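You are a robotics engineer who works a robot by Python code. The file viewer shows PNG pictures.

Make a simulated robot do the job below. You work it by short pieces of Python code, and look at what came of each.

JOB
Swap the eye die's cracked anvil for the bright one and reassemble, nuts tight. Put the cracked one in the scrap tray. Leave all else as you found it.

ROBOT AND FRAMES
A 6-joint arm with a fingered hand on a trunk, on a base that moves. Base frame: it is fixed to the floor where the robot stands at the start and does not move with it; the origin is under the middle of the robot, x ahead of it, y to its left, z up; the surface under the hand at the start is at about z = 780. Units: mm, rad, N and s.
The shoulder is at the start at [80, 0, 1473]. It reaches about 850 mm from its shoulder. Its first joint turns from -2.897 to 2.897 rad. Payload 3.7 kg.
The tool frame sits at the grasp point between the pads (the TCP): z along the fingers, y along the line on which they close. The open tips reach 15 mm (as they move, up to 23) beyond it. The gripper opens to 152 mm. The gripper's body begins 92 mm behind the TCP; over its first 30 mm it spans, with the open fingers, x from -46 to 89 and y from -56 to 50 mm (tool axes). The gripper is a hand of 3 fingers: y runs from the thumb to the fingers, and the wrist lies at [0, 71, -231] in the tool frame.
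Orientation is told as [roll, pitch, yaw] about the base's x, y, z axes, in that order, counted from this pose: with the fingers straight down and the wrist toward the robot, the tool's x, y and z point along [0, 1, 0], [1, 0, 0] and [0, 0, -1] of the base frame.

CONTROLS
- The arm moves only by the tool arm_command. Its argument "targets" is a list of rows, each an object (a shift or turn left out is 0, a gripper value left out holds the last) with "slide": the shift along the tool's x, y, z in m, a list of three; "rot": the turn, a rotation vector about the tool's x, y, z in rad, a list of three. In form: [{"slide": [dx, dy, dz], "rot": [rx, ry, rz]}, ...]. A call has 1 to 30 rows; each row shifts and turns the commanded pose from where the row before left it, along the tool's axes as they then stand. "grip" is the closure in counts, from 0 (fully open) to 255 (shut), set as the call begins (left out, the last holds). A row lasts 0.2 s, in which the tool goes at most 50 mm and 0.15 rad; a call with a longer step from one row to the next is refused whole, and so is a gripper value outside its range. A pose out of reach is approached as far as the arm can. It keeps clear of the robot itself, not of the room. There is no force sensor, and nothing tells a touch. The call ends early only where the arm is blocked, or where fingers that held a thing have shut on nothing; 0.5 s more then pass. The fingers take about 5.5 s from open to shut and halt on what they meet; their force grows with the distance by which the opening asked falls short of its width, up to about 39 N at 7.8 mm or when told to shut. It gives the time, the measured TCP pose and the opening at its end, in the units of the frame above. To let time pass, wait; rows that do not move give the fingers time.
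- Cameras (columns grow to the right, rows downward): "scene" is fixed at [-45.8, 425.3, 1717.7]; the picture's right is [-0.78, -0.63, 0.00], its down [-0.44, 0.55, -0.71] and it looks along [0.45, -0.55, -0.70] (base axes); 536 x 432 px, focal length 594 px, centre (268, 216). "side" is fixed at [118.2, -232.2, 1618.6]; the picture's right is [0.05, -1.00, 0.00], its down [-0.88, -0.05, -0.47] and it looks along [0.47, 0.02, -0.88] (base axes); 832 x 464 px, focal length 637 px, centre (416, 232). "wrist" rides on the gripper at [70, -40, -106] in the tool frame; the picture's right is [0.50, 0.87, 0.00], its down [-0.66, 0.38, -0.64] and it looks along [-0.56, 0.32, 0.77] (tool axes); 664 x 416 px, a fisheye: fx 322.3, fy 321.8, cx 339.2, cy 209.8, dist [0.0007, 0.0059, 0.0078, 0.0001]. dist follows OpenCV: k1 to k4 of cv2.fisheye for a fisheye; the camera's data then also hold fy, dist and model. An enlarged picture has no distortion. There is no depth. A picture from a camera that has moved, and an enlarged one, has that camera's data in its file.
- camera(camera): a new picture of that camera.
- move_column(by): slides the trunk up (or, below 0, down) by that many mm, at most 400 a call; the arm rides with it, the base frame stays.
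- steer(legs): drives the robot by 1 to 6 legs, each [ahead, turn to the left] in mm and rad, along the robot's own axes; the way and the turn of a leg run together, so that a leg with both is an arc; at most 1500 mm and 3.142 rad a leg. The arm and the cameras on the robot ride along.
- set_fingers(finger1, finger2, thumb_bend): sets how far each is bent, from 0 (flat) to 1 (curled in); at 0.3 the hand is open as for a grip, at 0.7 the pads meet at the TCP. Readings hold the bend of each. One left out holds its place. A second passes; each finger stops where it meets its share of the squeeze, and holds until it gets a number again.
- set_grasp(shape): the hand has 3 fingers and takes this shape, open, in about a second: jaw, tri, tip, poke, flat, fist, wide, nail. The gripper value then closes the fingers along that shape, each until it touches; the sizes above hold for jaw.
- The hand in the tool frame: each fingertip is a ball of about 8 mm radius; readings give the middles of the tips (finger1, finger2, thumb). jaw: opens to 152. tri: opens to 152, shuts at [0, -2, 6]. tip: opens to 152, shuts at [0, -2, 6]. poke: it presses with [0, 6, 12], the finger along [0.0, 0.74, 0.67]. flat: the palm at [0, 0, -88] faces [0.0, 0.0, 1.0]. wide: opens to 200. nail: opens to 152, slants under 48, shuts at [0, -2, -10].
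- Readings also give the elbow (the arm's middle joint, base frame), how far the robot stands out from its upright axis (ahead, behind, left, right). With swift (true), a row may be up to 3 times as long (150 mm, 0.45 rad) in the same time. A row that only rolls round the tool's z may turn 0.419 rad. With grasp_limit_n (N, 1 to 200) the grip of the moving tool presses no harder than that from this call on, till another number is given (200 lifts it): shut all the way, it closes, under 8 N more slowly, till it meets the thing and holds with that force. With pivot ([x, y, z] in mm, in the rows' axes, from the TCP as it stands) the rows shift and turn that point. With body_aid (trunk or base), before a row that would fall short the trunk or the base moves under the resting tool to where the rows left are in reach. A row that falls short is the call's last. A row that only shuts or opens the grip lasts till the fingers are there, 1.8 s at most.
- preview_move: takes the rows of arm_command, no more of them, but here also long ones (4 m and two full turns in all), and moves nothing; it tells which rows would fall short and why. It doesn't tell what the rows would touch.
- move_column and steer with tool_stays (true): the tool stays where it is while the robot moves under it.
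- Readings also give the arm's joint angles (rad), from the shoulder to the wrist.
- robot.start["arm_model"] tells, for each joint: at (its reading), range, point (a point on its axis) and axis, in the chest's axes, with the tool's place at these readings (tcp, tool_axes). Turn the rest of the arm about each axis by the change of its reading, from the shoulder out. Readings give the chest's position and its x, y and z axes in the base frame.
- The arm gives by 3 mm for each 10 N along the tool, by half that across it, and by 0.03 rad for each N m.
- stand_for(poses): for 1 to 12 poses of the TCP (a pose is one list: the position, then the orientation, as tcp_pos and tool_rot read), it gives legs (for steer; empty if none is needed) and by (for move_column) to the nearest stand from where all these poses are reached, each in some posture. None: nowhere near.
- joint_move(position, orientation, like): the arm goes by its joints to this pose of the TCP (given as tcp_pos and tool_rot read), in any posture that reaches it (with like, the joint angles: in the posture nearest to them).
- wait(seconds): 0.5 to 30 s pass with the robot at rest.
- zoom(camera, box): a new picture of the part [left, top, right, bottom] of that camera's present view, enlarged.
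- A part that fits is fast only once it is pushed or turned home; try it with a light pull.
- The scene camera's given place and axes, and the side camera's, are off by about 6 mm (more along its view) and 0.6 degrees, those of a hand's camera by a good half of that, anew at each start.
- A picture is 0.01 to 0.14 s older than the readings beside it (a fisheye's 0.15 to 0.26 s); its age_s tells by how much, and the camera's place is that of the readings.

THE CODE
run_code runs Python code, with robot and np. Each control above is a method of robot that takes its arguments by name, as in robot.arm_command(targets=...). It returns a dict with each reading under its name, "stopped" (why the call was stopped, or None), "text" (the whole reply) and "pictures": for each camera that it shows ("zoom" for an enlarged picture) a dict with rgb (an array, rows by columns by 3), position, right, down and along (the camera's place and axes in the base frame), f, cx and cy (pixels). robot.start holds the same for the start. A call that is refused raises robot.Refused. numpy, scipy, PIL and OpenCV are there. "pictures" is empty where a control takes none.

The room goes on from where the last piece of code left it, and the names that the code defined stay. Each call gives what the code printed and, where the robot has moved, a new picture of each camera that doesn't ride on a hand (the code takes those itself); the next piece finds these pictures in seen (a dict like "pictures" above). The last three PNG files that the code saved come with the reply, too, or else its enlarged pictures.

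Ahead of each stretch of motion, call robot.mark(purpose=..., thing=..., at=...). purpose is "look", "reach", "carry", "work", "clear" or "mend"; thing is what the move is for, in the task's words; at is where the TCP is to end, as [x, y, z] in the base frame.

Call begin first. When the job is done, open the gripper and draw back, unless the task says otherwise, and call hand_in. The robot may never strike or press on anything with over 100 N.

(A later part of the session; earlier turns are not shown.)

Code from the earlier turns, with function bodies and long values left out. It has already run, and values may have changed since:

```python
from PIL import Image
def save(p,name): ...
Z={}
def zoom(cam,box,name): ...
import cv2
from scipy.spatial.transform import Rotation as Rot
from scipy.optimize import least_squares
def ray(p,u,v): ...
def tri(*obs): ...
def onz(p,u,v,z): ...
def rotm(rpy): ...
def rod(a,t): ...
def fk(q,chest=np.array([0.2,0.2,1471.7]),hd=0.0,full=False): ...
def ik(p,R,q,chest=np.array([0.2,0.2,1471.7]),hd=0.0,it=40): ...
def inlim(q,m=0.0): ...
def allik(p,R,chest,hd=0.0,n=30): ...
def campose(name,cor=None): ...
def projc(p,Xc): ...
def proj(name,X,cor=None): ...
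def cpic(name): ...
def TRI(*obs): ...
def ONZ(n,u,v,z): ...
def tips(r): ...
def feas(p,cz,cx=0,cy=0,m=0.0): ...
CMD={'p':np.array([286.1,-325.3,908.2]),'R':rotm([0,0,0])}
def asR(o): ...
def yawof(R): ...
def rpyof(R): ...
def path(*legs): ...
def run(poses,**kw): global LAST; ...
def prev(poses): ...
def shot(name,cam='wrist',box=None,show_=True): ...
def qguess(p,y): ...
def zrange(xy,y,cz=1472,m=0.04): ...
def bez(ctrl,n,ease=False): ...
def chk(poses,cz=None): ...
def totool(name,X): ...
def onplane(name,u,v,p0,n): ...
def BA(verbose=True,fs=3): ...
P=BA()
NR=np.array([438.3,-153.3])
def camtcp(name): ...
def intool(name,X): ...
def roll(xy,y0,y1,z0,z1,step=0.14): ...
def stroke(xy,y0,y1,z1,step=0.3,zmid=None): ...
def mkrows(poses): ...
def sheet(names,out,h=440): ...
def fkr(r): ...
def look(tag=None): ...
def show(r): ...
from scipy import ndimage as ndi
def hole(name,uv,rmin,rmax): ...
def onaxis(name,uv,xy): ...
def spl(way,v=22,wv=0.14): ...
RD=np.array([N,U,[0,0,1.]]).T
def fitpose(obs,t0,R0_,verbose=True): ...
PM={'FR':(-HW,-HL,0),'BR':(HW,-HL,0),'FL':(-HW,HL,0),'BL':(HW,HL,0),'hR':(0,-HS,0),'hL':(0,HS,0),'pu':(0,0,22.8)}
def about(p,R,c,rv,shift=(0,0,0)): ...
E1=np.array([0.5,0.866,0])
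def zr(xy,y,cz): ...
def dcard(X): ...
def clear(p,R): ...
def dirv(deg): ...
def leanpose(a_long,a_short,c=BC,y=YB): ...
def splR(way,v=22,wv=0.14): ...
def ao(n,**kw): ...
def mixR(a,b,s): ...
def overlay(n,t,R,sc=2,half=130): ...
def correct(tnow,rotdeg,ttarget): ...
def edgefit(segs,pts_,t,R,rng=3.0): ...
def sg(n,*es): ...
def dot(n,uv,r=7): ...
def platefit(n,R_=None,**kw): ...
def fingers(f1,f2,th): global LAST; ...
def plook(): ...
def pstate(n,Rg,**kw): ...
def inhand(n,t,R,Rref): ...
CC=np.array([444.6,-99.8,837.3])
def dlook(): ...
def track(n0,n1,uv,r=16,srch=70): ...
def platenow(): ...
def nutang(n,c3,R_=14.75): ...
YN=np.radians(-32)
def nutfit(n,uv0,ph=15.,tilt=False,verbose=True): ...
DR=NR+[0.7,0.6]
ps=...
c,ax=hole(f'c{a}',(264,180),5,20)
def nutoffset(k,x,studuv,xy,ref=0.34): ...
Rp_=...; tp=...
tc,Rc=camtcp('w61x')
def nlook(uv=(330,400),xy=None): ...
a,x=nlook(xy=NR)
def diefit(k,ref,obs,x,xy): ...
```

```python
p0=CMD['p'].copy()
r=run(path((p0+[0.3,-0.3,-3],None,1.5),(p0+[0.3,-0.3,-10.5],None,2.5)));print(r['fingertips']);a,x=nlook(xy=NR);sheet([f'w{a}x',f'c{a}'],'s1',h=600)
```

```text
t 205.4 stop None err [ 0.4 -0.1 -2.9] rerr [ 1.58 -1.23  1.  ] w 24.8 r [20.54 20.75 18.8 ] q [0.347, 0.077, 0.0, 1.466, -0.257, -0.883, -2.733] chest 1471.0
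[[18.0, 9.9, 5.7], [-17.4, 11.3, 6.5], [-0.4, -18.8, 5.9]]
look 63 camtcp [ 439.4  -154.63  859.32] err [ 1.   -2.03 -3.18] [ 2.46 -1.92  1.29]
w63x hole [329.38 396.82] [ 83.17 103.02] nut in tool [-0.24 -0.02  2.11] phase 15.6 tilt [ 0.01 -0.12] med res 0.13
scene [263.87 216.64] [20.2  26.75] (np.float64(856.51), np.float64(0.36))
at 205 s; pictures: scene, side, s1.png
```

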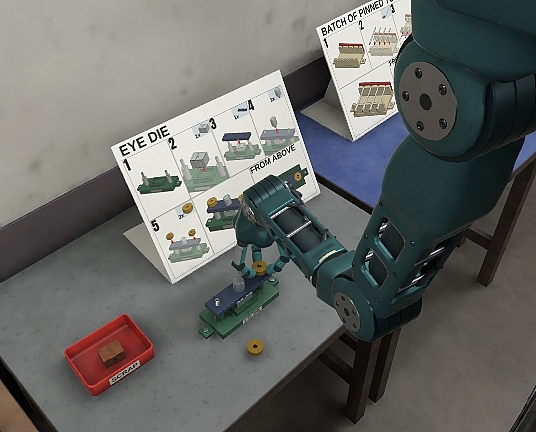

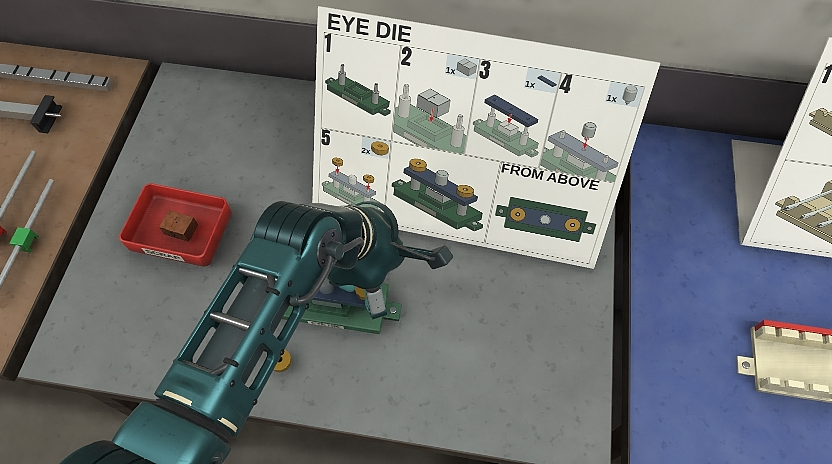

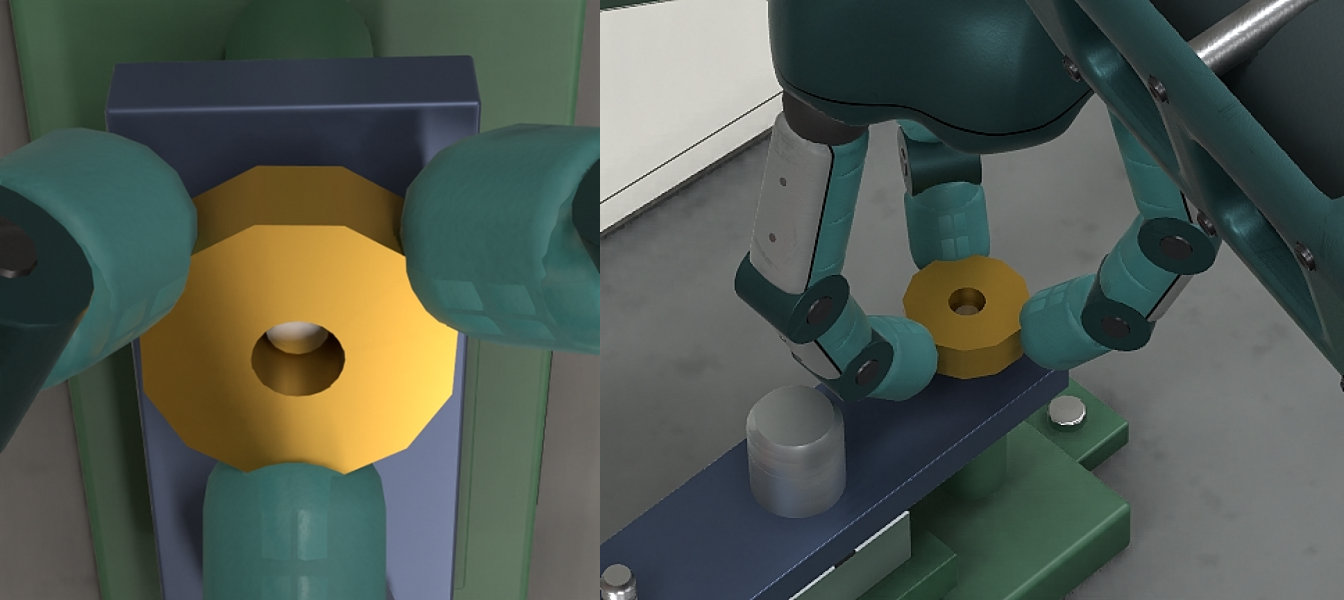

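```python
DR=CMD['p'][:2]+[0.2,0.0]
robot.mark(purpose='work',thing='right nut',at=[*DR,857])
z0=CMD['p'][2]
ps=stroke(DR,2.48,-3.28,z0-2.2,0.24,zmid=z0-1.8)[1:];r=run(ps)
a=look();x=nutfit(f'w{a}x',(325,400),tilt=True)
ps=stroke(DR,-3.28,2.48,z0-2.2,0.36,zmid=z0-1.4);r=run(ps,grip=195)
b,x=nlook(xy=NR);sheet([f'w{a}x',f'w{b}x',f'c{b}'],'s1')
```

```text
t 210.9 stop None err [ 1.3 -0.6 -0.8] rerr [ 4.95 -0.67  6.81] w 25.0 r [19.62 20.94 18.8 ] q [0.464, 0.082, 0.0, 1.452, 0.279, -0.883, 2.707] chest 1471.0
look 64 camtcp [ 439.89 -154.12  857.57] err [ 1.29 -1.52 -2.73] [ 5.59 -1.47  6.19]
w64x hole [332.55 402.66] [ 82.8  103.18] nut in tool [-0.17  0.24  1.4 ] phase 14.5 tilt [0.2  0.09] med res 0.13
t 216.1 stop None err [ 0.6 -0.9  0.4] rerr [ 0.36 -2.81  7.  ] w 34.7 r [26.4  25.13 26.3 ] q [0.349, 0.08, 0.0, 1.459, -0.253, -0.88, -2.74] chest 1471.9
look 65 camtcp [ 440.71 -155.83  859.59] err [ 2.11 -3.23 -0.71] [ 1.   -1.31  6.72]
w65x hole [337.55 392.64] [ 82.53 102.79] nut in tool [0.09 0.57 2.69] phase 14.2 tilt [ 0.29 -0.07] med res 0.07
scene [263.98 219.05] [20.39 26.77] (np.float64(855.33), np.float64(0.34))
at 216 s; pictures: scene, side, s1.png
```

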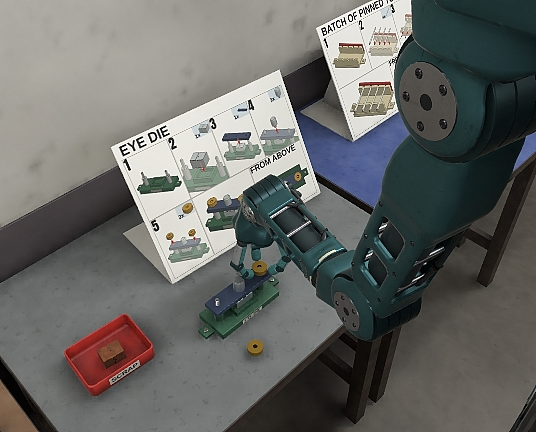

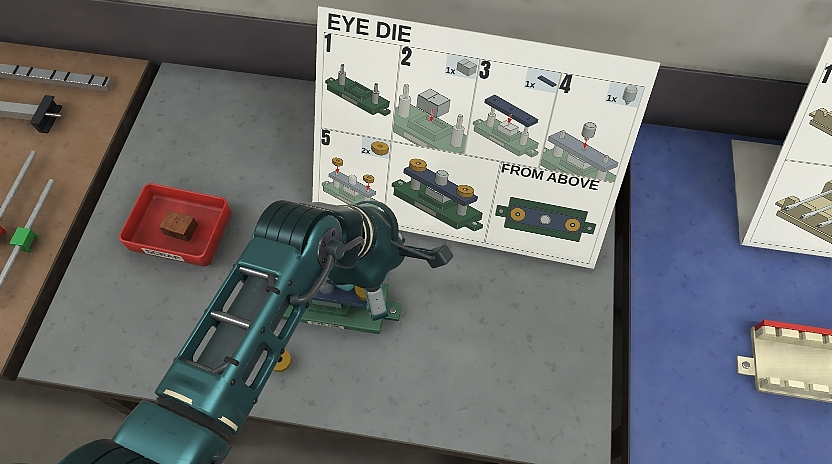

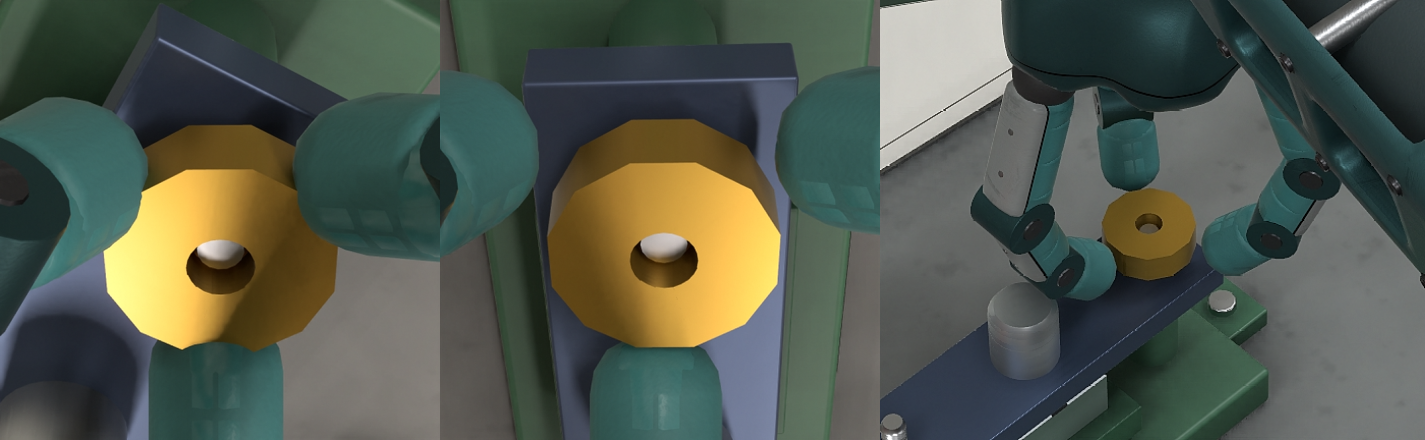

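```python
def screw(D,xy,y0,y1,x):
    z0=CMD['p'][2];dz=-1.15-0.5*np.clip(x[2]-1.6,-1.5,1.5)
    run(stroke(D,y0,y1,z0+dz,0.26,zmid=z0+dz*0.6),grip=255);a=look();nutfit(f'w{a}x',(328,400),tilt=True)
    run(stroke(D,y1,y0,z0+dz,0.36,zmid=z0+dz+0.8),grip=196);b,x=nlook(xy=xy);return a,b,x
for i in range(2): a,b,x=screw(DR,NR,2.48,-3.28,x)
sheet([f'w{a}x',f'w{b}x',f'c{b}'],'s1')
```

```text
t 222.1 stop None err [ 0.7 -1.2 -1. ] rerr [4.23 1.44 5.81] w 24.5 r [19.91 20.91 20.2 ] q [0.464, 0.082, 0.0, 1.447, 0.279, -0.88, 2.705] chest 1471.9
look 66 camtcp [ 439.45 -153.82  856.83] err [ 0.85 -1.22 -1.78] [3.18 2.92 4.6 ]
w66x hole [321.5 401.2] [ 82.68 104.07] nut in tool [-0.3  -0.74  1.09] phase 13.9 tilt [0.35 0.03] med res 0.13
t 227.2 stop None err [ 2.2 -1.1  0.5] rerr [ 2.91 -6.05  5.01] w 34.0 r [25.25 24.11 25.7 ] q [0.349, 0.08, 0.0, 1.45, -0.253, -0.866, -2.737] chest 1472.0
look 67 camtcp [ 440.6  -154.71  857.42] err [ 2.   -2.11 -1.19] [ 3.12 -6.08  5.61]
w67x hole [345.13 406.43] [ 82.   103.07] nut in tool [-0.25  1.49  1.81] phase 13.1 tilt [ 0.17 -0.19] med res 0.09
scene [263.96 221.44] [20.22 27.  ] (np.float64(854.17), np.float64(0.35))
t 233.3 stop None err [ 1.6   0.4  -1.45] rerr [ 4.82 -1.67  3.82] w 25.0 r [19.7  20.85 19.6 ] q [0.464, 0.08, 0.0, 1.44, 0.281, -0.867, 2.704] chest 1469.3
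look 68 camtcp [ 440.75 -153.21  855.78] err [ 2.15 -0.61 -1.58] [ 4.53 -2.12  2.34]
w68x hole [329.43 406.28] [ 82.19 104.22] nut in tool [-0.02 -0.16  0.48] phase 13.1 tilt [0.71 0.2 ] med res 0.11
t 238.3 stop None err [ 1.9  -2.5   1.15] rerr [ 1.75 -2.63 -1.  ] w 34.5 r [25.97 24.76 26.6 ] q [0.349, 0.084, 0.0, 1.445, -0.26, -0.869, -2.728] chest 1472.0
look 69 camtcp [ 441.01 -155.26  856.76] err [ 2.41 -2.66 -0.59] [ 1.48 -3.95 -1.16]
w69x hole [358.86 401.53] [ 81.65 102.6 ] nut in tool [0.18 2.56 2.7 ] phase 12.0 tilt [-0.12  0.05] med res 0.07
scene [263.99 223.55] [20.26 26.84] (np.float64(853.13), np.float64(0.35))
at 238 s; pictures: scene, side, s1.png
```

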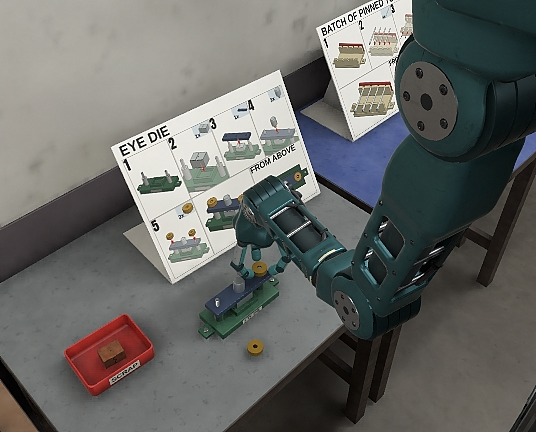

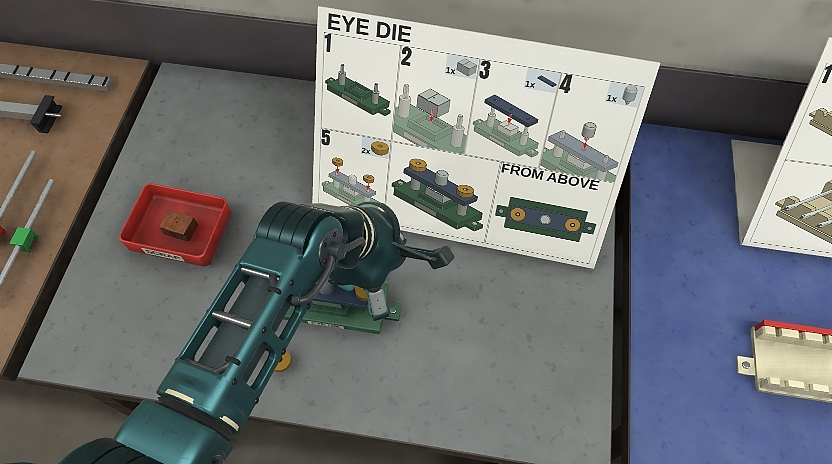

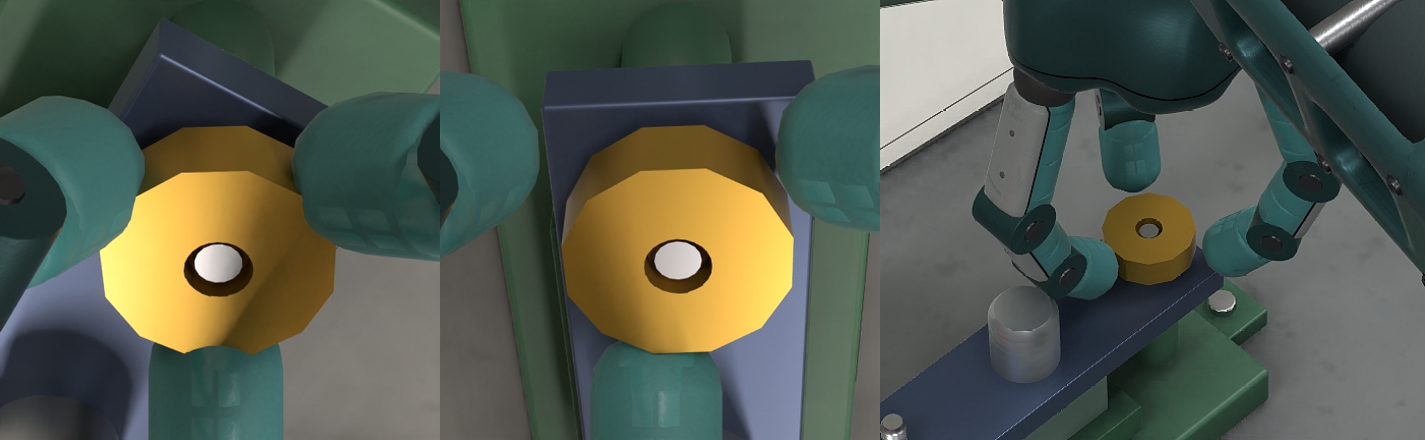

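```python
for n in ('c3','c5','c11','c12','c61','c63','c65','c67','c69'):
    print(n,'punch top',track('c4',n,(122,300),r=18,srch=30)[0],'punch foot',track('c4',n,(140,362),r=16,srch=30)[0],'plate corner',track('c4',n,(332,268),r=12,srch=24)[0],'screw',track('c4',n,(337,296),r=14,srch=24)[0])
Image.fromarray(np.hstack([cv2.resize(np.asarray(Z[n]['rgb']).astype(np.uint8)[180:430,80:360],None,fx=2,fy=2,interpolation=cv2.INTER_CUBIC) for n in ('c5','c65','c69')])).save('o.png')
```

```text
Traceback (most recent call last):
  File "code85", line 3, in <module>
    print(n,'punch top',track('c4',n,(122,300),r=18,srch=30)[0],'punch foot',track('c4',n,(140,362),r=16,srch=30)[0],'plate corner',track('c4',n,(332,268),r=12,srch=24)[0],'screw',track('c4',n,(337,296),r=14,srch=24)[0])
                                                                                                                                    ~~~~~^^^^^^^^^^^^^^^^^^^^^^^^^^^^^^^
  File "code73", line 5, in track
    dx=(m[y,x-1]-m[y,x+1])/(2*(m[y,x-1]-2*m[y,x]+m[y,x+1]));dy=(m[y-1,x]-m[y+1,x])/(2*(m[y-1,x]-2*m[y,x]+m[y+1,x]))
                 ~^^^^^^^
IndexError: index 24 is out of bounds for axis 1 with size 24
at 238 s; pictures: none, as the robot has not moved
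```

```python
for n in ('c3','c5','c11','c12','c61','c63','c65','c67','c69'):
    print(n,'punch top',track('c4',n,(122,300),r=18,srch=30)[0],'punch foot',track('c4',n,(140,362),r=16,srch=30)[0],'screw',track('c4',n,(337,296),r=14,srch=24)[0])
Image.fromarray(np.hstack([cv2.resize(np.asarray(Z[n]['rgb']).astype(np.uint8)[180:430,80:360],None,fx=2,fy=2,interpolation=cv2.INTER_CUBIC) for n in ('c5','c65','c69')])).save('o.png')
```

```text
c3 punch top [122. 300.] punch foot [139.81 362.04] screw [337. 296.]
c5 punch top [121.97 300.01] punch foot [139.66 362.07] screw [336.99 296.01]
c11 punch top [121.99 300.  ] punch foot [139.71 362.07] screw [336.99 296.01]
c12 punch top [122.01 300.  ] punch foot [139.69 362.06] screw [336.99 296.01]
c61 punch top [121.89 299.47] punch foot [137.72 361.79] screw [336.99 296.  ]
c63 punch top [121.83 299.47] punch foot [137.69 361.81] screw [336.99 296.01]
c65 punch top [121.8 299.5] punch foot [137.75 361.8 ] screw [336.99 296.01]
c67 punch top [121.91 302.78] punch foot [138.29 364.62] screw [337.02 296.03]
c69 punch top [121.94 302.94] punch foot [138.09 364.87] screw [337.02 296.03]
at 238 s; pictures: o.png
```

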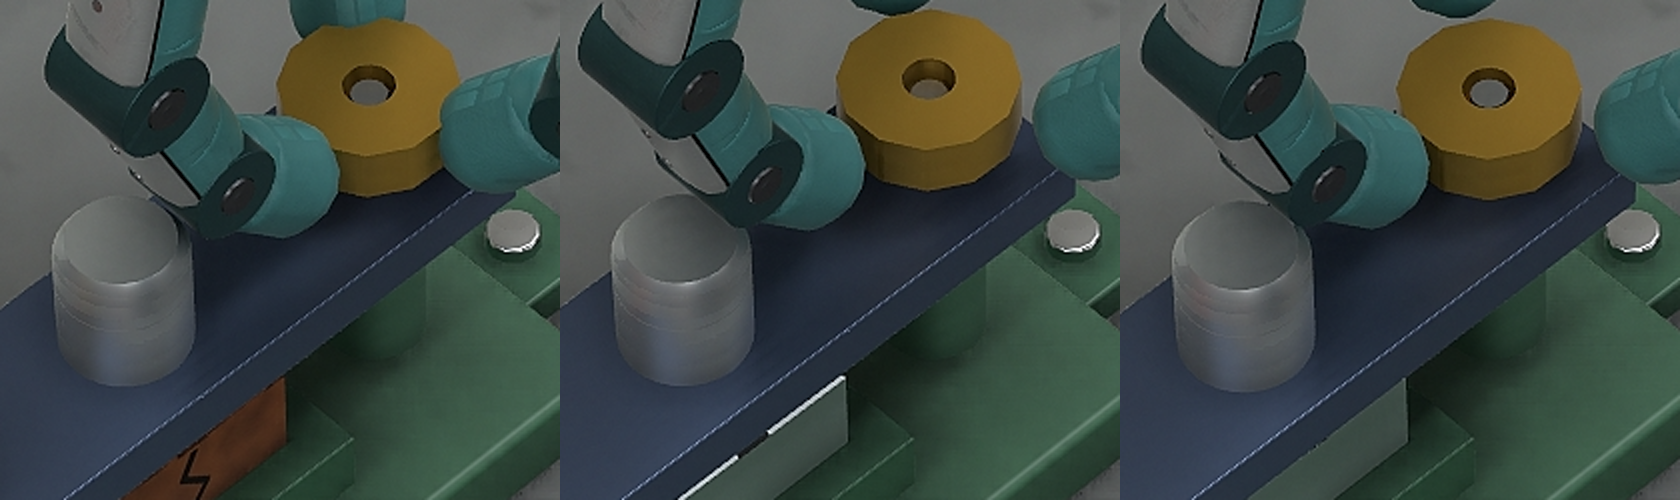

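```python
shot('cdn',cam='scene',box=[190,255,290,345]);shot('sdn',cam='side',box=[262,255,407,335])
for uv in ((100,233),(160,287),(245,125),(104,357)): print(uv,track('cd','cdn',uv,r=10,srch=20))
print(ONZ('cdn',*track('cd','cdn',(100,233),r=10,srch=20)[0],837.3)-ONZ('cd',100,233,837.3))
shot('wn',box=[230,60,450,300])
```

```text
(100, 233) (array([ 99.71, 234.93]), np.float32(0.92644286))
(160, 287) (array([159.08, 290.  ]), np.float32(0.90136945))
Traceback (most recent call last):
  File "code87", line 3, in <module>
    for uv in ((100,233),(160,287),(245,125),(104,357)): print(uv,track('cd','cdn',uv,r=10,srch=20))
                                                                  ~~~~~^^^^^^^^^^^^^^^^^^^^^^^^^^^^
  File "code73", line 5, in track
    dx=(m[y,x-1]-m[y,x+1])/(2*(m[y,x-1]-2*m[y,x]+m[y,x+1]));dy=(m[y-1,x]-m[y+1,x])/(2*(m[y-1,x]-2*m[y,x]+m[y+1,x]))
                                                                         ~^^^^^^^
IndexError: index 20 is out of bounds for axis 0 with size 20
at 238 s; pictures: cdn.png, sdn.png
```

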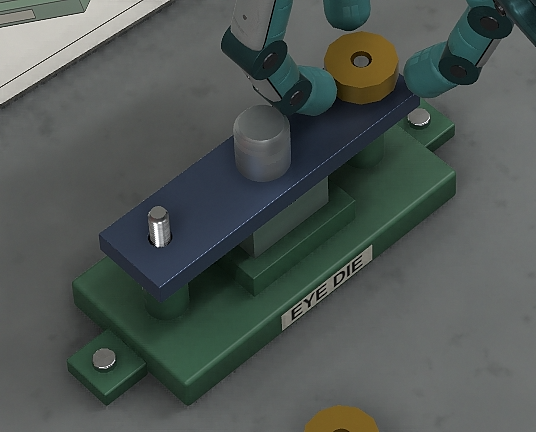

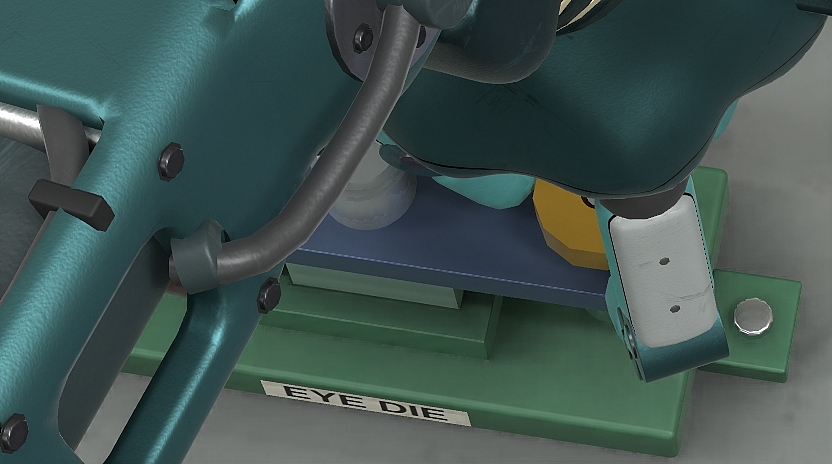

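```python
def ps_(n,*es): return [(n,PM[e[0]],PM[e[1]],e[2],e[3]) for e in es]
for c_,s_ in (('cd','sd2'),('cdn','sdn')):
    edgefit(ps_(c_,('BL','BR',.22,.45),('BLb','FLb',.1,.9),('FLb','FRb',.03,.25),('FLb','FRb',.35,.62),('FLb','FRb',.7,.95),('BL','BLb',.15,.85))+ps_(s_,('FLb','FRb',.42,.66),('FLb','FRb',.72,.88)),[],CC,RD,rng=4)
```

```text
edge t [441.26 -96.59 844.03] rot [ 0.02 -0.94  0.06] rms 0.62 per edge [ 0.35  0.11 -0.16 -0.24  0.07 -0.15  0.07 -0.06]
edge t [442.1  -97.23 841.24] rot [-0.46 -1.52 -0.18] rms 0.42 per edge [-0.07  0.17 -0.16 -0.23  0.07 -0.23  0.09 -0.08]
at 238 s; pictures: none, as the robot has not moved
```

```python
def edgeshift(n0,n1,a_,b_,dirn,s0,s1):
    prof=[]
    for n in (n0,n1):
        im=np.asarray(Z[n]['rgb']).astype(float);A_,B_=np.array(a_,float),np.array(b_,float);ds=np.arange(-3,3.01,0.05);v=[]
        for d in ds:
            uv=proj(n,CC+(A_+np.outer(np.linspace(s0,s1,40),B_-A_)+d*np.array(dirn))@RD.T);v.append([ndi.map_coordinates(im[...,k],[uv[:,1],uv[:,0]],order=1).mean() for k in range(3)])
        v=np.array(v);c=ndi.gaussian_filter1d((v[:,2]-v[:,1])/v.sum(1),3);g=np.abs(np.gradient(c));prof.append(ds[np.argmax(g)])
    return np.round(prof,2),round(prof[1]-prof[0],2)
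print('front edge, side cam',edgeshift('sd2','sdn',PM['FLb'],PM['FRb'],(1,0,0),.72,.88))
print('front edge L, scene',edgeshift('cd','cdn',PM['FLb'],PM['FRb'],(1,0,0),.03,.25))
print('front edge R, scene',edgeshift('cd','cdn',PM['FLb'],PM['FRb'],(1,0,0),.72,.95))
print('back edge L, scene',edgeshift('cd','cdn',PM['BL'],PM['BR'],(1,0,0),.3,.5))
print('left end, scene',edgeshift('cd','cdn',PM['BLb'],PM['FLb'],(0,1,0),.1,.9))
```

```text
front edge, side cam (array([-1.25, -1.35]), np.float64(-0.1))
front edge L, scene (array([-0.1 , -0.85]), np.float64(-0.75))
front edge R, scene (array([ 0.5, -0.2]), np.float64(-0.7))
back edge L, scene (array([ 0.55, -0.15]), np.float64(-0.7))
left end, scene (array([-0.35,  0.4 ]), np.float64(0.75))
at 238 s; pictures: none, as the robot has not moved
```

```python
DR2=(CMD['p']+CMD['R']@np.array([0,1.6,0]))[:2];z0=CMD['p'][2]
Y0=2.52
run(path(([*DR2,z0-0.6],Y0,3)))
ps=[(CMD['p'].copy(),CMD['R'].copy())]+roll(DR2,Y0,Y0-np.radians(103),z0-0.6,z0-1.0,0.14);chk(ps)
r=run(ps,grip=255,grasp_limit_n=25);print(r['fingertips'])
a=look();x=nutfit(f'w{a}x',(328,400),tilt=True);sheet([f'w{a}x',f'c{a}'],'s1',h=664)
```

```text
t 239.0 stop None err [ 2.96 -3.08  1.65] rerr [ 0.11 -5.   -0.99] w 34.1 r [25.97 24.76 26.6 ] q [0.356, 0.079, 0.0, 1.45, -0.223, -0.855, -2.789] chest 1471.9
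############## end [ 0.25  0.43  0.    0.92 -0.57 -1.76 -0.96] min q4 0.92 min q6 -1.76 max|q7| 2.78 maxstep 0.0 mm 0.138 rad
t 242.8 stop None err [ 0.26 -2.78 -1.05] rerr [-2.99 -2.66  8.69] w 24.9 r [19.65 20.87 18.11] q [0.251, 0.429, 0.0, 0.93, -0.576, -1.758, -0.97] chest 1471.9
[[17.2, 9.5, 6.2], [-17.8, 10.9, 4.9], [-0.5, -18.1, 4.6]]
look 70 camtcp [ 437.19 -153.18  854.88] err [-0.15 -1.56 -1.47] [-1.05 -5.97  8.45]
w70x hole [336.31 413.49] [ 81.71 103.77] nut in tool [-0.74  0.93  1.04] phase 14.6 tilt [ 0.15 -0.12] med res 0.13
at 243 s; pictures: scene, side, s1.png
```

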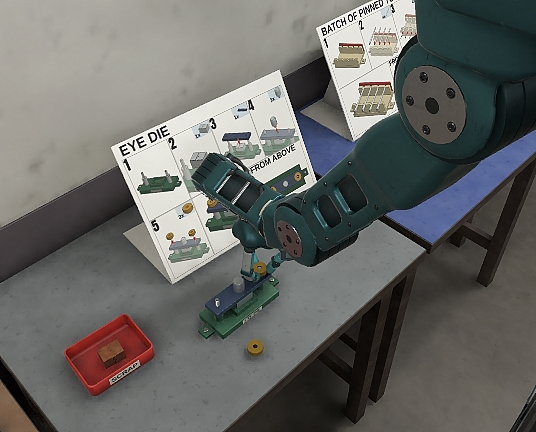

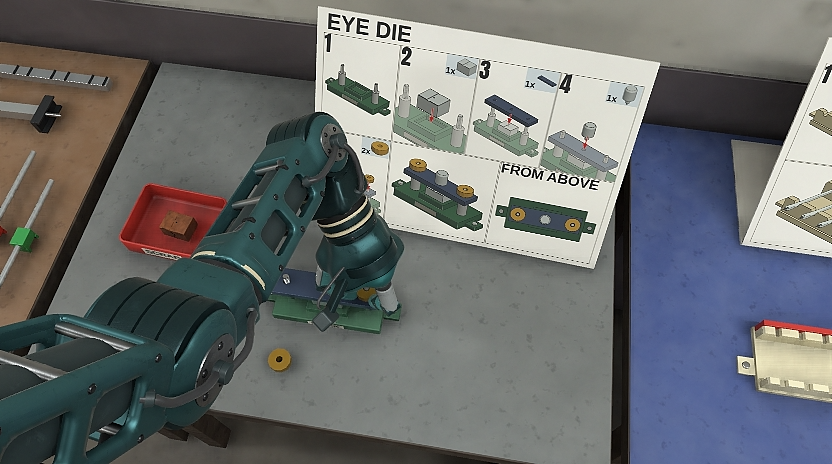

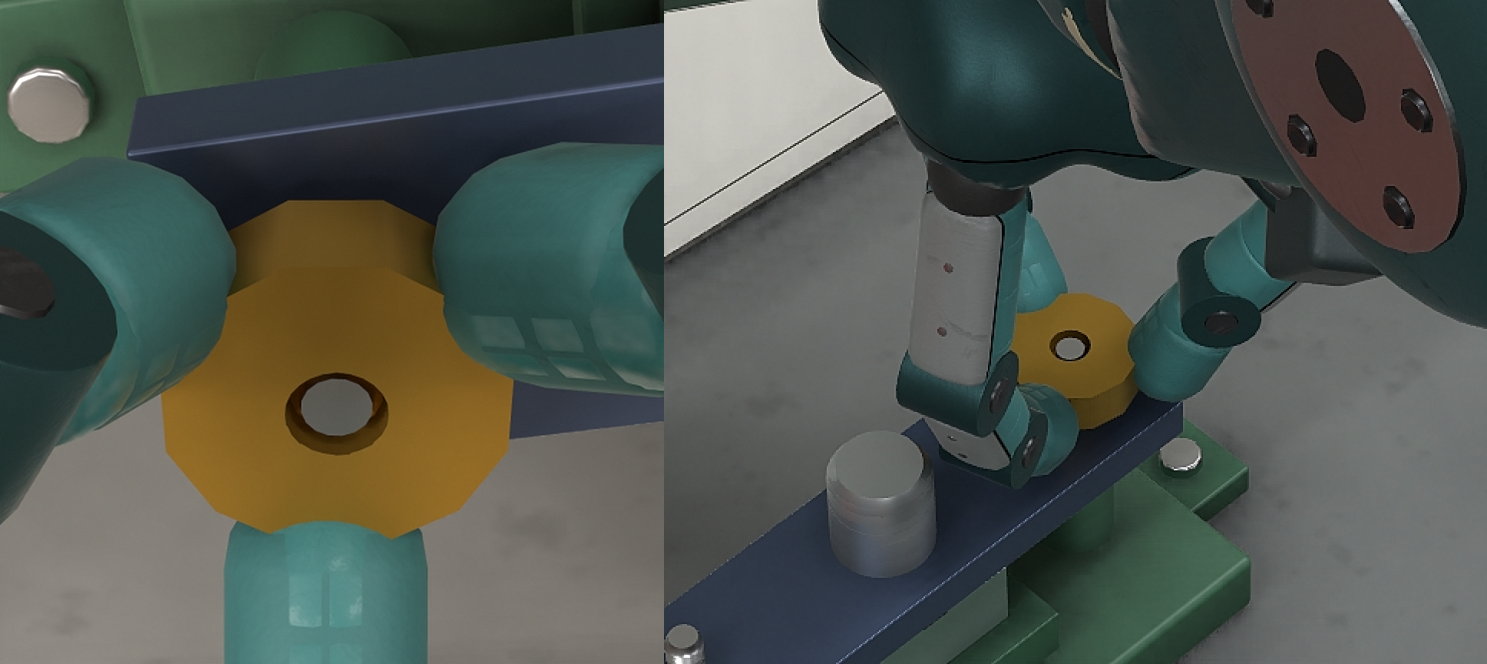

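```python
c,ax=hole('c70',(264,224),5,20);print(c,ax,onaxis('c70',c,NR))
Y1=Y0-np.radians(103)
def more(D,xy,deg,ph=15):
    global Y1
    z=CMD['p'][2];r=run(roll(D,Y1,Y1-np.radians(deg),z,z,0.1));Y1-=np.radians(deg);print(r['fingertips'])
    a=look()
    for p_ in (ph,ph-10,ph-20): x=nutfit(f'w{a}x',(333,408),ph=p_,tilt=True)
    c,ax=hole(f'c{a}',proj(f'c{a}',[*xy,852.8])[0],5,20);print(c,ax,onaxis(f'c{a}',c,xy));sheet([f'w{a}x',f'c{a}'],f's{a}',h=560)
more(DR2,NR,22)
```

```text
[263.91 223.95] [19.1  26.83] (np.float64(852.94), np.float64(0.38))
t 243.9 stop None err [-0.74 -0.18 -1.75] rerr [ 1.61 -1.55  9.66] w 25.0 r [19.65 20.87 18.11] q [0.293, 0.527, 0.0, 0.754, -0.41, -1.85, -0.641] chest 1472.8
[[17.2, 9.5, 6.2], [-17.8, 10.9, 4.9], [-0.5, -18.1, 4.6]]
look 71 camtcp [ 436.44 -152.47  854.63] err [-0.89 -0.85 -1.73] [-0.05 -0.4  10.48]
w71x hole [337.8  414.09] [ 81.75 103.68] nut in tool [-0.75  1.08  1.08] phase 14.5 tilt [ 0.21 -0.18] med res 0.12
w71x hole [337.8  414.09] [ 81.75 103.68] nut in tool [-0.73  1.07  1.04] phase 14.3 tilt [ 0.21 -0.28] med res 0.15
w71x hole [337.8  414.09] [ 81.75 103.68] nut in tool [-0.48  0.91  0.64] phase -13.7 tilt [ 0.   -0.25] med res 0.53
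[264.05 224.52] [20.1  26.73] (np.float64(852.66), np.float64(0.33))
at 244 s; pictures: scene, side, s71.png
```

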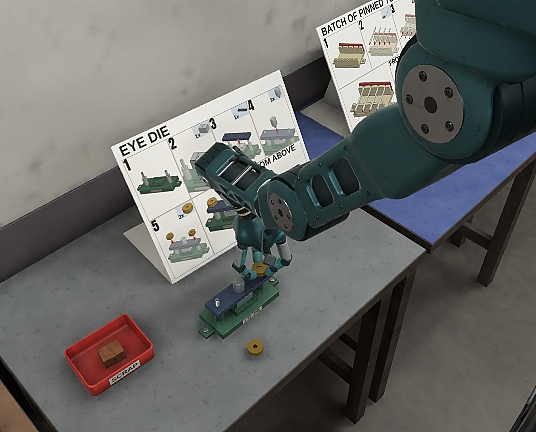

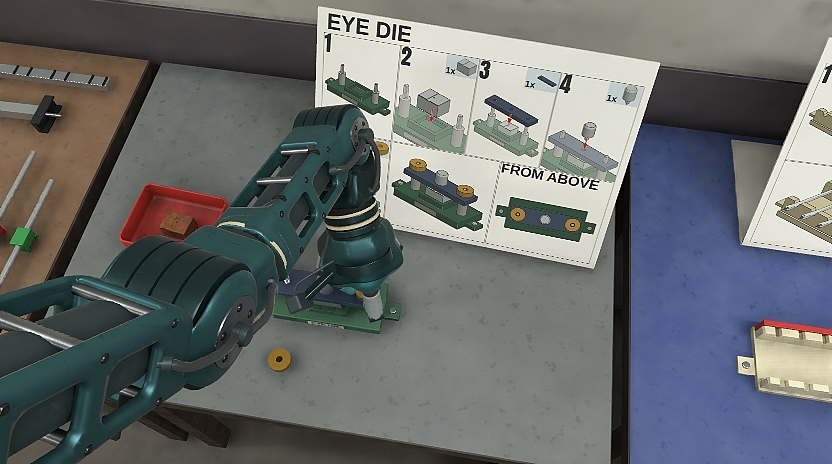

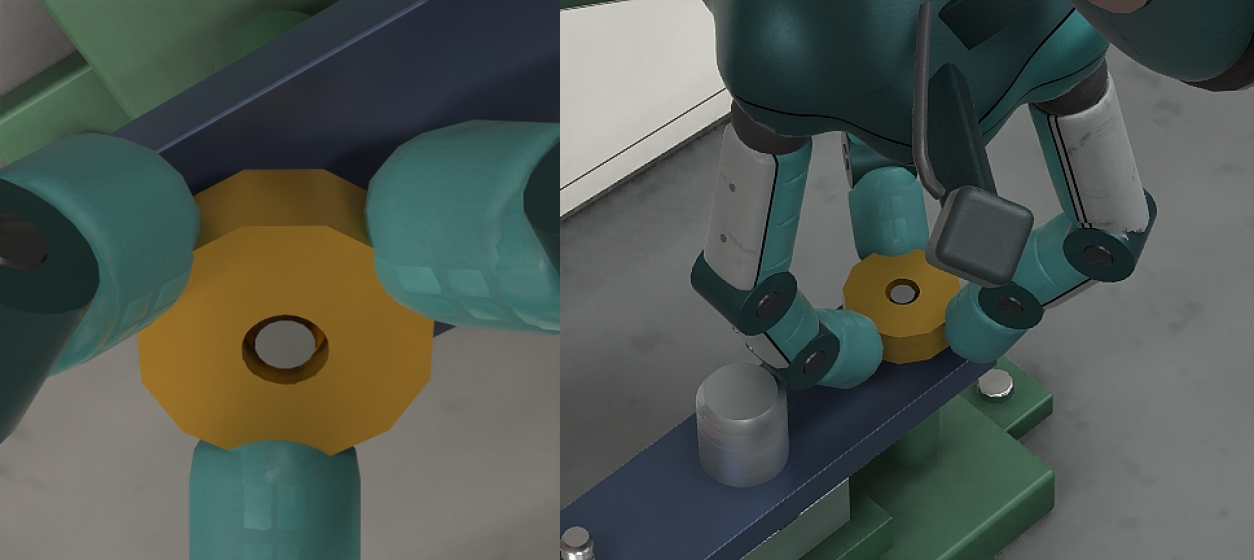

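```python
more(DR2,NR,40)
```

```text
t 245.6 stop None err [-0.64  0.72  0.65] rerr [ 5.73  1.1  16.79] w 25.0 r [19.65 20.87 18.11] q [0.394, 0.632, 0.0, 0.557, -0.03, -1.887, -0.052] chest 1471.7
[[17.2, 9.5, 6.2], [-17.8, 10.9, 4.9], [-0.5, -18.1, 4.6]]
look 72 camtcp [ 436.75 -151.08  855.42] err [-0.58  0.54 -0.93] [ 4.79  0.19 15.05]
w72x hole [340.2  410.77] [ 82.4  103.79] nut in tool [-0.42  1.12  1.16] phase 10.5 tilt [ 0.06 -0.62] med res 0.17
w72x hole [340.2  410.77] [ 82.4  103.79] nut in tool [-1.27  1.74  1.66] phase 10.0 tilt [2.28 1.78] med res 0.83
w72x hole [340.2  410.77] [ 82.4  103.79] nut in tool [-1.32  1.65  2.52] phase -5.7 tilt [ 0.15 -0.57] med res 1.92
[264.06 224.72] [20.18 26.69] (np.float64(852.56), np.float64(0.33))
at 246 s; pictures: scene, side, s72.png
```

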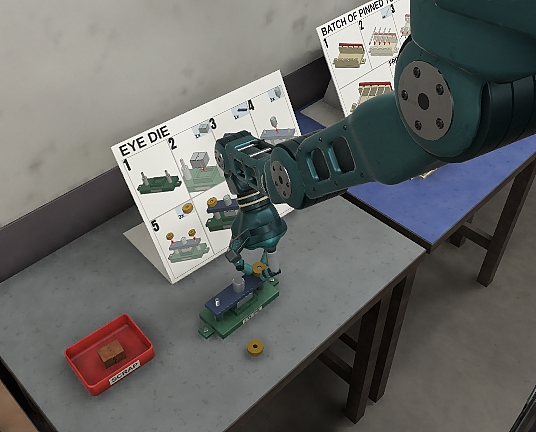

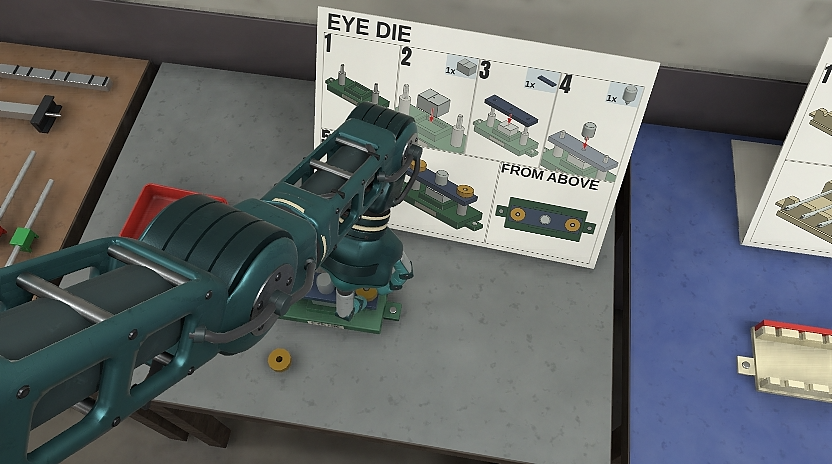

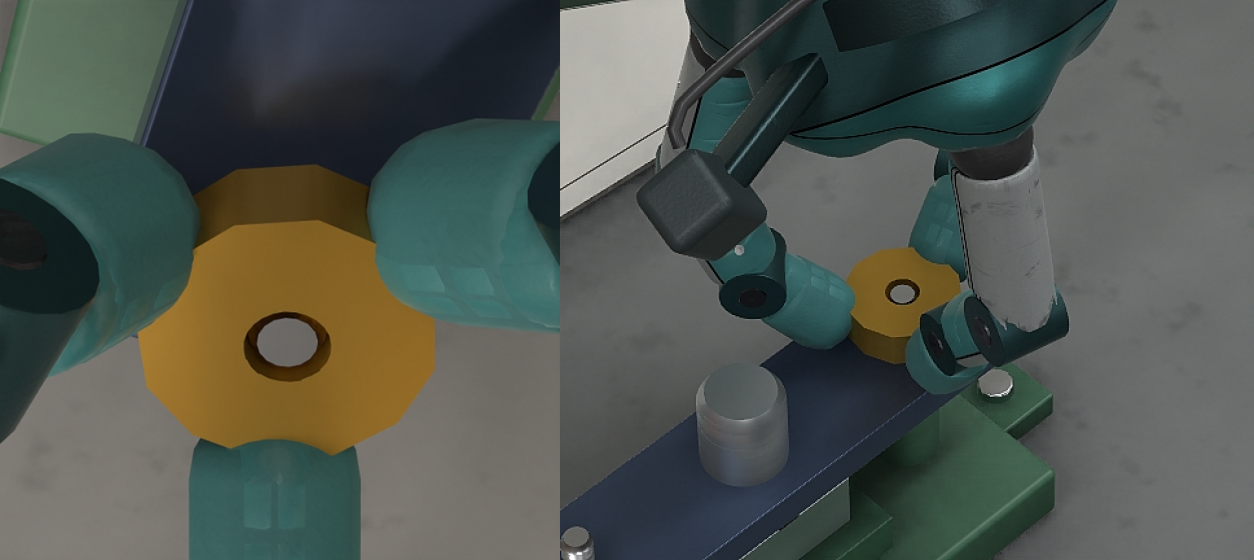

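```python
more(DR2,NR,14,ph=12)
for p_ in (-3,0,5): nutfit('w73x',(333,408),ph=p_,tilt=True)
print([nutang(n,ONZ(n,264,224.6,852.6)) for n in ('c70','c71','c72','c73')])
```

```text
t 246.4 stop None err [-0.24  1.02  0.65] rerr [ 0.29  2.22 22.14] w 25.0 r [19.65 20.87 18.11] q [0.428, 0.623, 0.0, 0.574, 0.103, -1.888, 0.152] chest 1471.7
[[17.2, 9.5, 6.2], [-17.8, 10.9, 4.9], [-0.5, -18.1, 4.6]]
look 73 camtcp [ 437.34 -151.88  854.  ] err [ 0.   -0.27 -2.35] [-2.41  1.87 22.99]
w73x hole [340.15 409.94] [ 82.19 103.5 ] nut in tool [-0.34  1.07  1.16] phase 7.8 tilt [ 0.13 -0.09] med res 0.14
w73x hole [340.15 409.94] [ 82.19 103.5 ] nut in tool [-0.35  1.07  1.17] phase 7.9 tilt [ 0.13 -0.11] med res 0.14
w73x hole [340.15 409.94] [ 82.19 103.5 ] nut in tool [-0.29  1.04  1.07] phase -5.2 tilt [ 0.03 -0.3 ] med res 1.33
[264.8  228.37] [26.99 29.24] (np.float64(850.77), np.float64(0.11))
w73x hole [340.15 409.94] [ 82.19 103.5 ] nut in tool [-0.32  1.06  1.12] phase 4.9 tilt [-0.1  -0.27] med res 0.80
w73x hole [340.15 409.94] [ 82.19 103.5 ] nut in tool [-0.31  1.05  1.11] phase 7.9 tilt [ 0.17 -0.07] med res 0.18
w73x hole [340.15 409.94] [ 82.19 103.5 ] nut in tool [-0.33  1.06  1.14] phase 7.8 tilt [ 0.14 -0.07] med res 0.13
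[27, 6, 0, 19]
at 246 s; pictures: scene, side, s73.png
```

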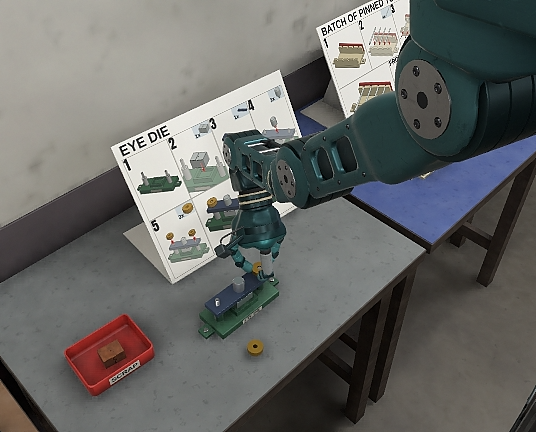

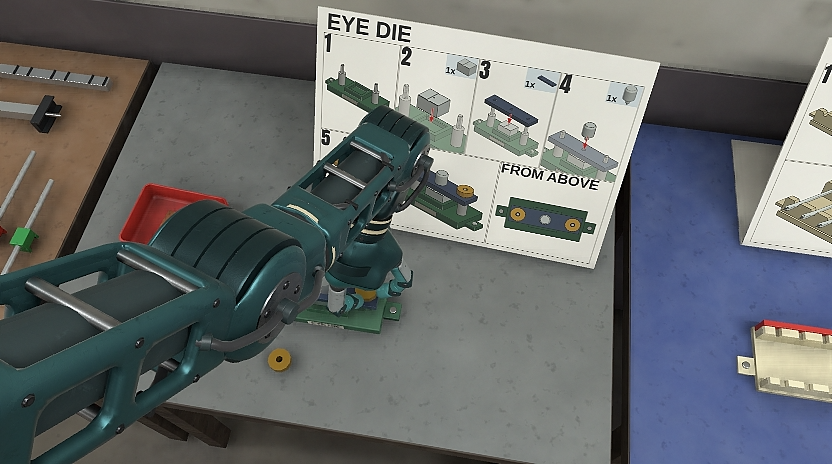

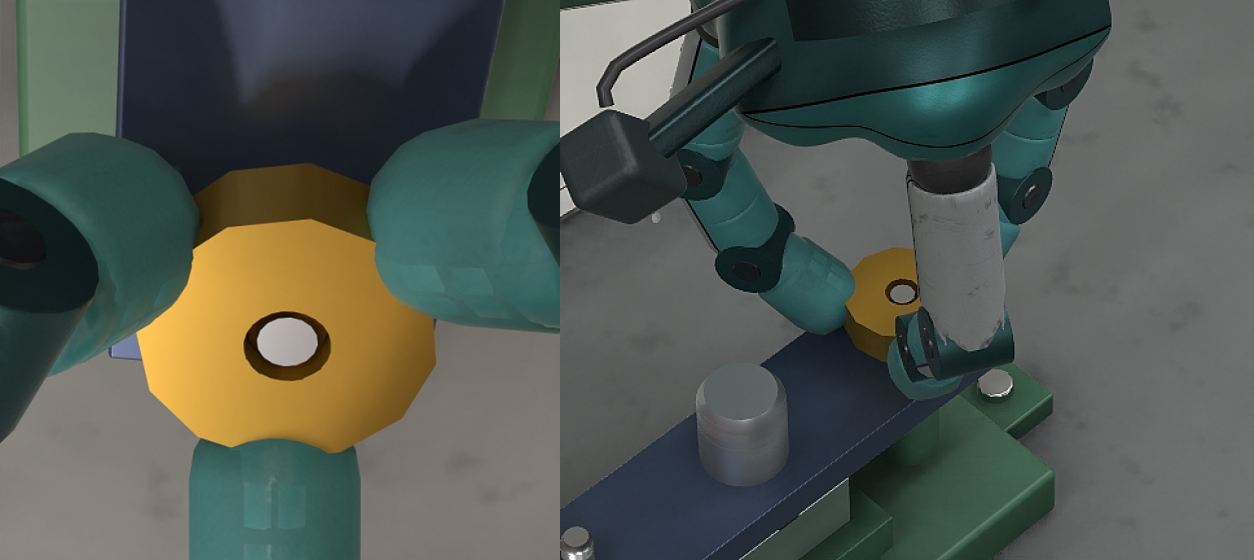

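```python
more(DR2,NR,14,ph=6)
print([nutang(n,ONZ(n,264,224.6,852.6)) for n in ('c73','c74')])
```

```text
t 247.5 stop None err [0.06 4.42 0.45] rerr [ 6.32 -1.05 17.48] w 24.9 r [19.65 21.95 14.9 ] q [0.464, 0.586, 0.0, 0.642, 0.25, -1.888, 0.361] chest 1471.7
[[17.2, 9.5, 6.2], [-18.7, 11.5, 5.6], [-0.3, -14.9, 4.5]]
look 74 camtcp [ 436.26 -149.32  855.99] err [-1.08  2.29 -0.36] [ 4.64  1.65 19.  ]
w74x hole [368.4  425.05] [ 81.07 102.48] nut in tool [-0.66  3.96  1.33] phase 4.0 tilt [ 0.27 -0.69] med res 1.61
w74x hole [368.4  425.05] [ 81.07 102.48] nut in tool [-0.56  3.91  1.21] phase -5.1 tilt [ 0.21 -0.5 ] med res 0.14
w74x hole [368.4  425.05] [ 81.07 102.48] nut in tool [-0.55  3.91  1.19] phase -5.1 tilt [ 0.29 -0.57] med res 0.19
[266.85 227.73] [18.81 60.54] (np.float64(851.07), np.float64(-0.55))
[19, 18]
at 247 s; pictures: scene, side, s74.png
```

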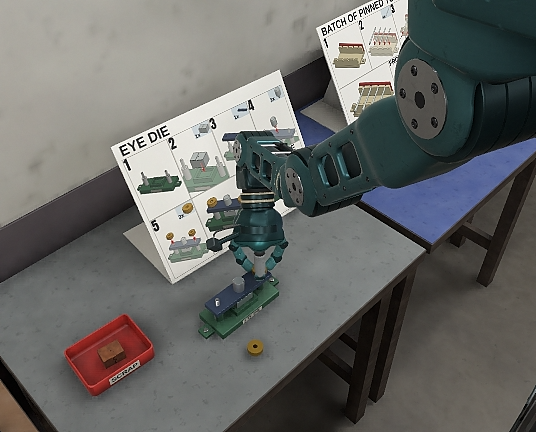

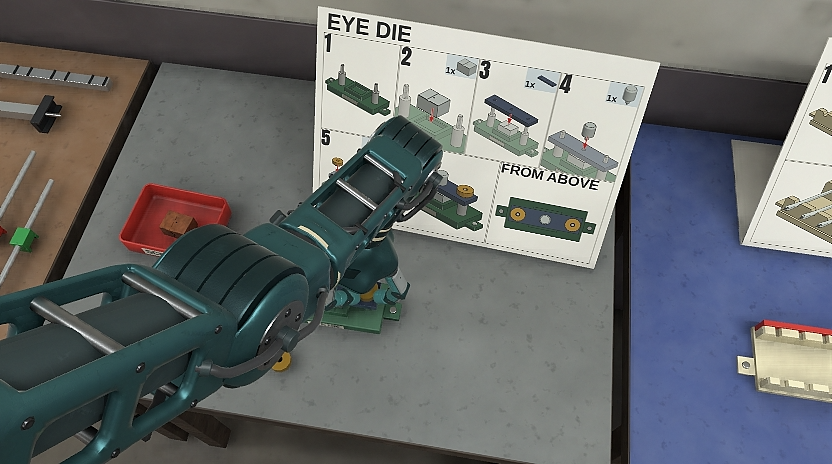

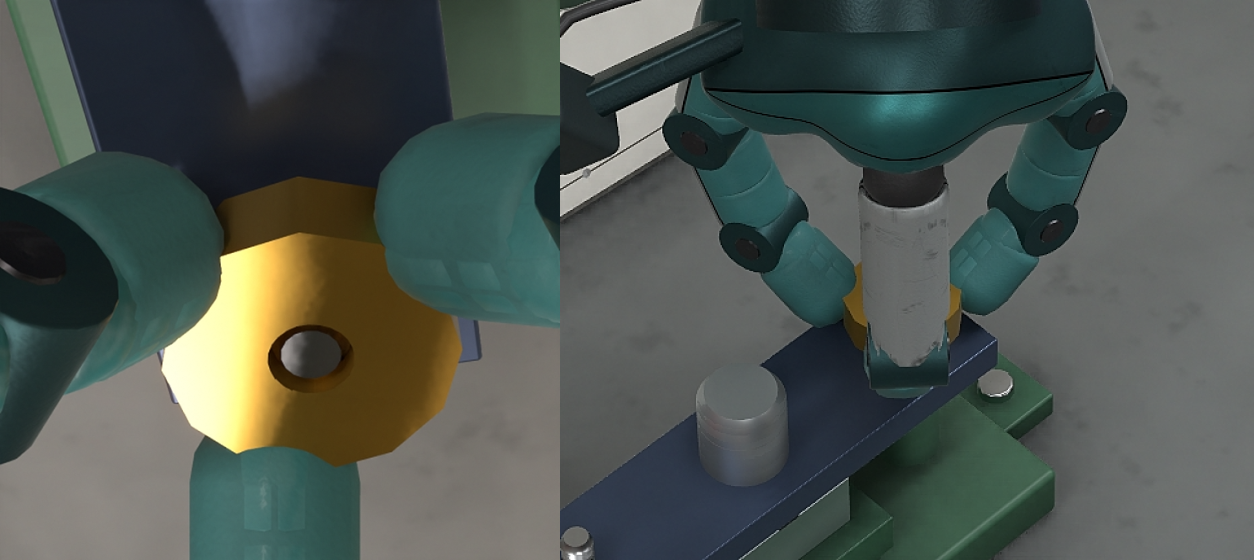

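```python
robot.mark(purpose='clear',thing='right nut',at=[*DR2,880])
r=run([(CMD['p'].copy(),CMD['R'].copy())],grip=192);print(r['fingertips'])
QL=np.array([356.9,-40.8])+[-0.5,1.5];YL=np.radians(30)
ps=path((CMD['p']+[0,0,12],Y1+0.1,6))+spl([[*(CMD['p']+[0,0,12]),Y1+0.1],[*DR2,873,-0.2],[425,-146,880,0.5],[385,-115,868,0.85],[360,-60,842,0.8],[*QL,817,YL]],wv=0.145);chk(ps);prev(ps)
a=look();nutfit(f'w{a}x',(333,405),ph=-5,tilt=True);sheet([f'w{a}x',f'c{a}'],'s1',h=560)
for p,R in ps: print(p,round(yawof(R),2))
```

```text
t 248.9 stop None err [-0.54 -0.48 -0.25] rerr [ 0.58 -2.16  6.49] w 38.0 r [27.84 26.68 26.81] q [0.469, 0.592, 0.0, 0.635, 0.25, -1.881, 0.368] chest 1471.2
[[24.4, 13.4, 6.0], [-23.3, 13.0, 8.2], [-0.6, -26.8, 6.8]]
#####6666########## end [ 0.01  0.16  0.    1.18 -0.36 -1.95 -0.56] min q4 0.70 min q6 -2.01 max|q7| 1.11 maxstep 21.4 mm 0.141 rad
every row is in reach
fingertips at the last pose, as now bent (base frame): [[356.0, -12.0, 810.0], [379.0, -53.0, 809.0], [333.0, -54.0, 810.0]]
look 75 camtcp [ 438.97 -153.33  854.57] err [ 1.63 -1.71 -1.78] [ 1.22 -1.32  4.57]
w75x hole [331.68 384.78] [ 84.26 104.82] nut in tool [ 1.63 -0.9   0.98] phase -7.0 tilt [ 0.13 -0.36] med res 0.08
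[ 437.34 -151.62  862.35] -0.8
[ 437.34 -151.62  868.35] -0.75
[ 437.34 -151.62  869.48] -0.61
[ 437.34 -151.62  870.65] -0.47
[ 437.34 -151.62  871.88] -0.32
[ 437.33 -151.61  873.16] -0.18
[ 436.65 -151.34  874.77] -0.04
[ 434.94 -150.6   876.64] 0.1
[ 432.25 -149.41  878.38] 0.24
[ 428.65 -147.75  879.62] 0.38
[ 424.02 -145.48  879.92] 0.52
[ 412.79 -138.39  877.47] 0.66
[ 396.79 -126.59  872.78] 0.8
[ 382.7  -111.76  866.67] 0.85
[372.75 -94.14 859.66] 0.84
[364.93 -75.9  851.58] 0.83
[359.63 -58.34 840.64] 0.79
[357.09 -46.09 827.64] 0.66
[356.4 -39.3 817. ] 0.52
at 249 s; pictures: scene, side, s1.png
```

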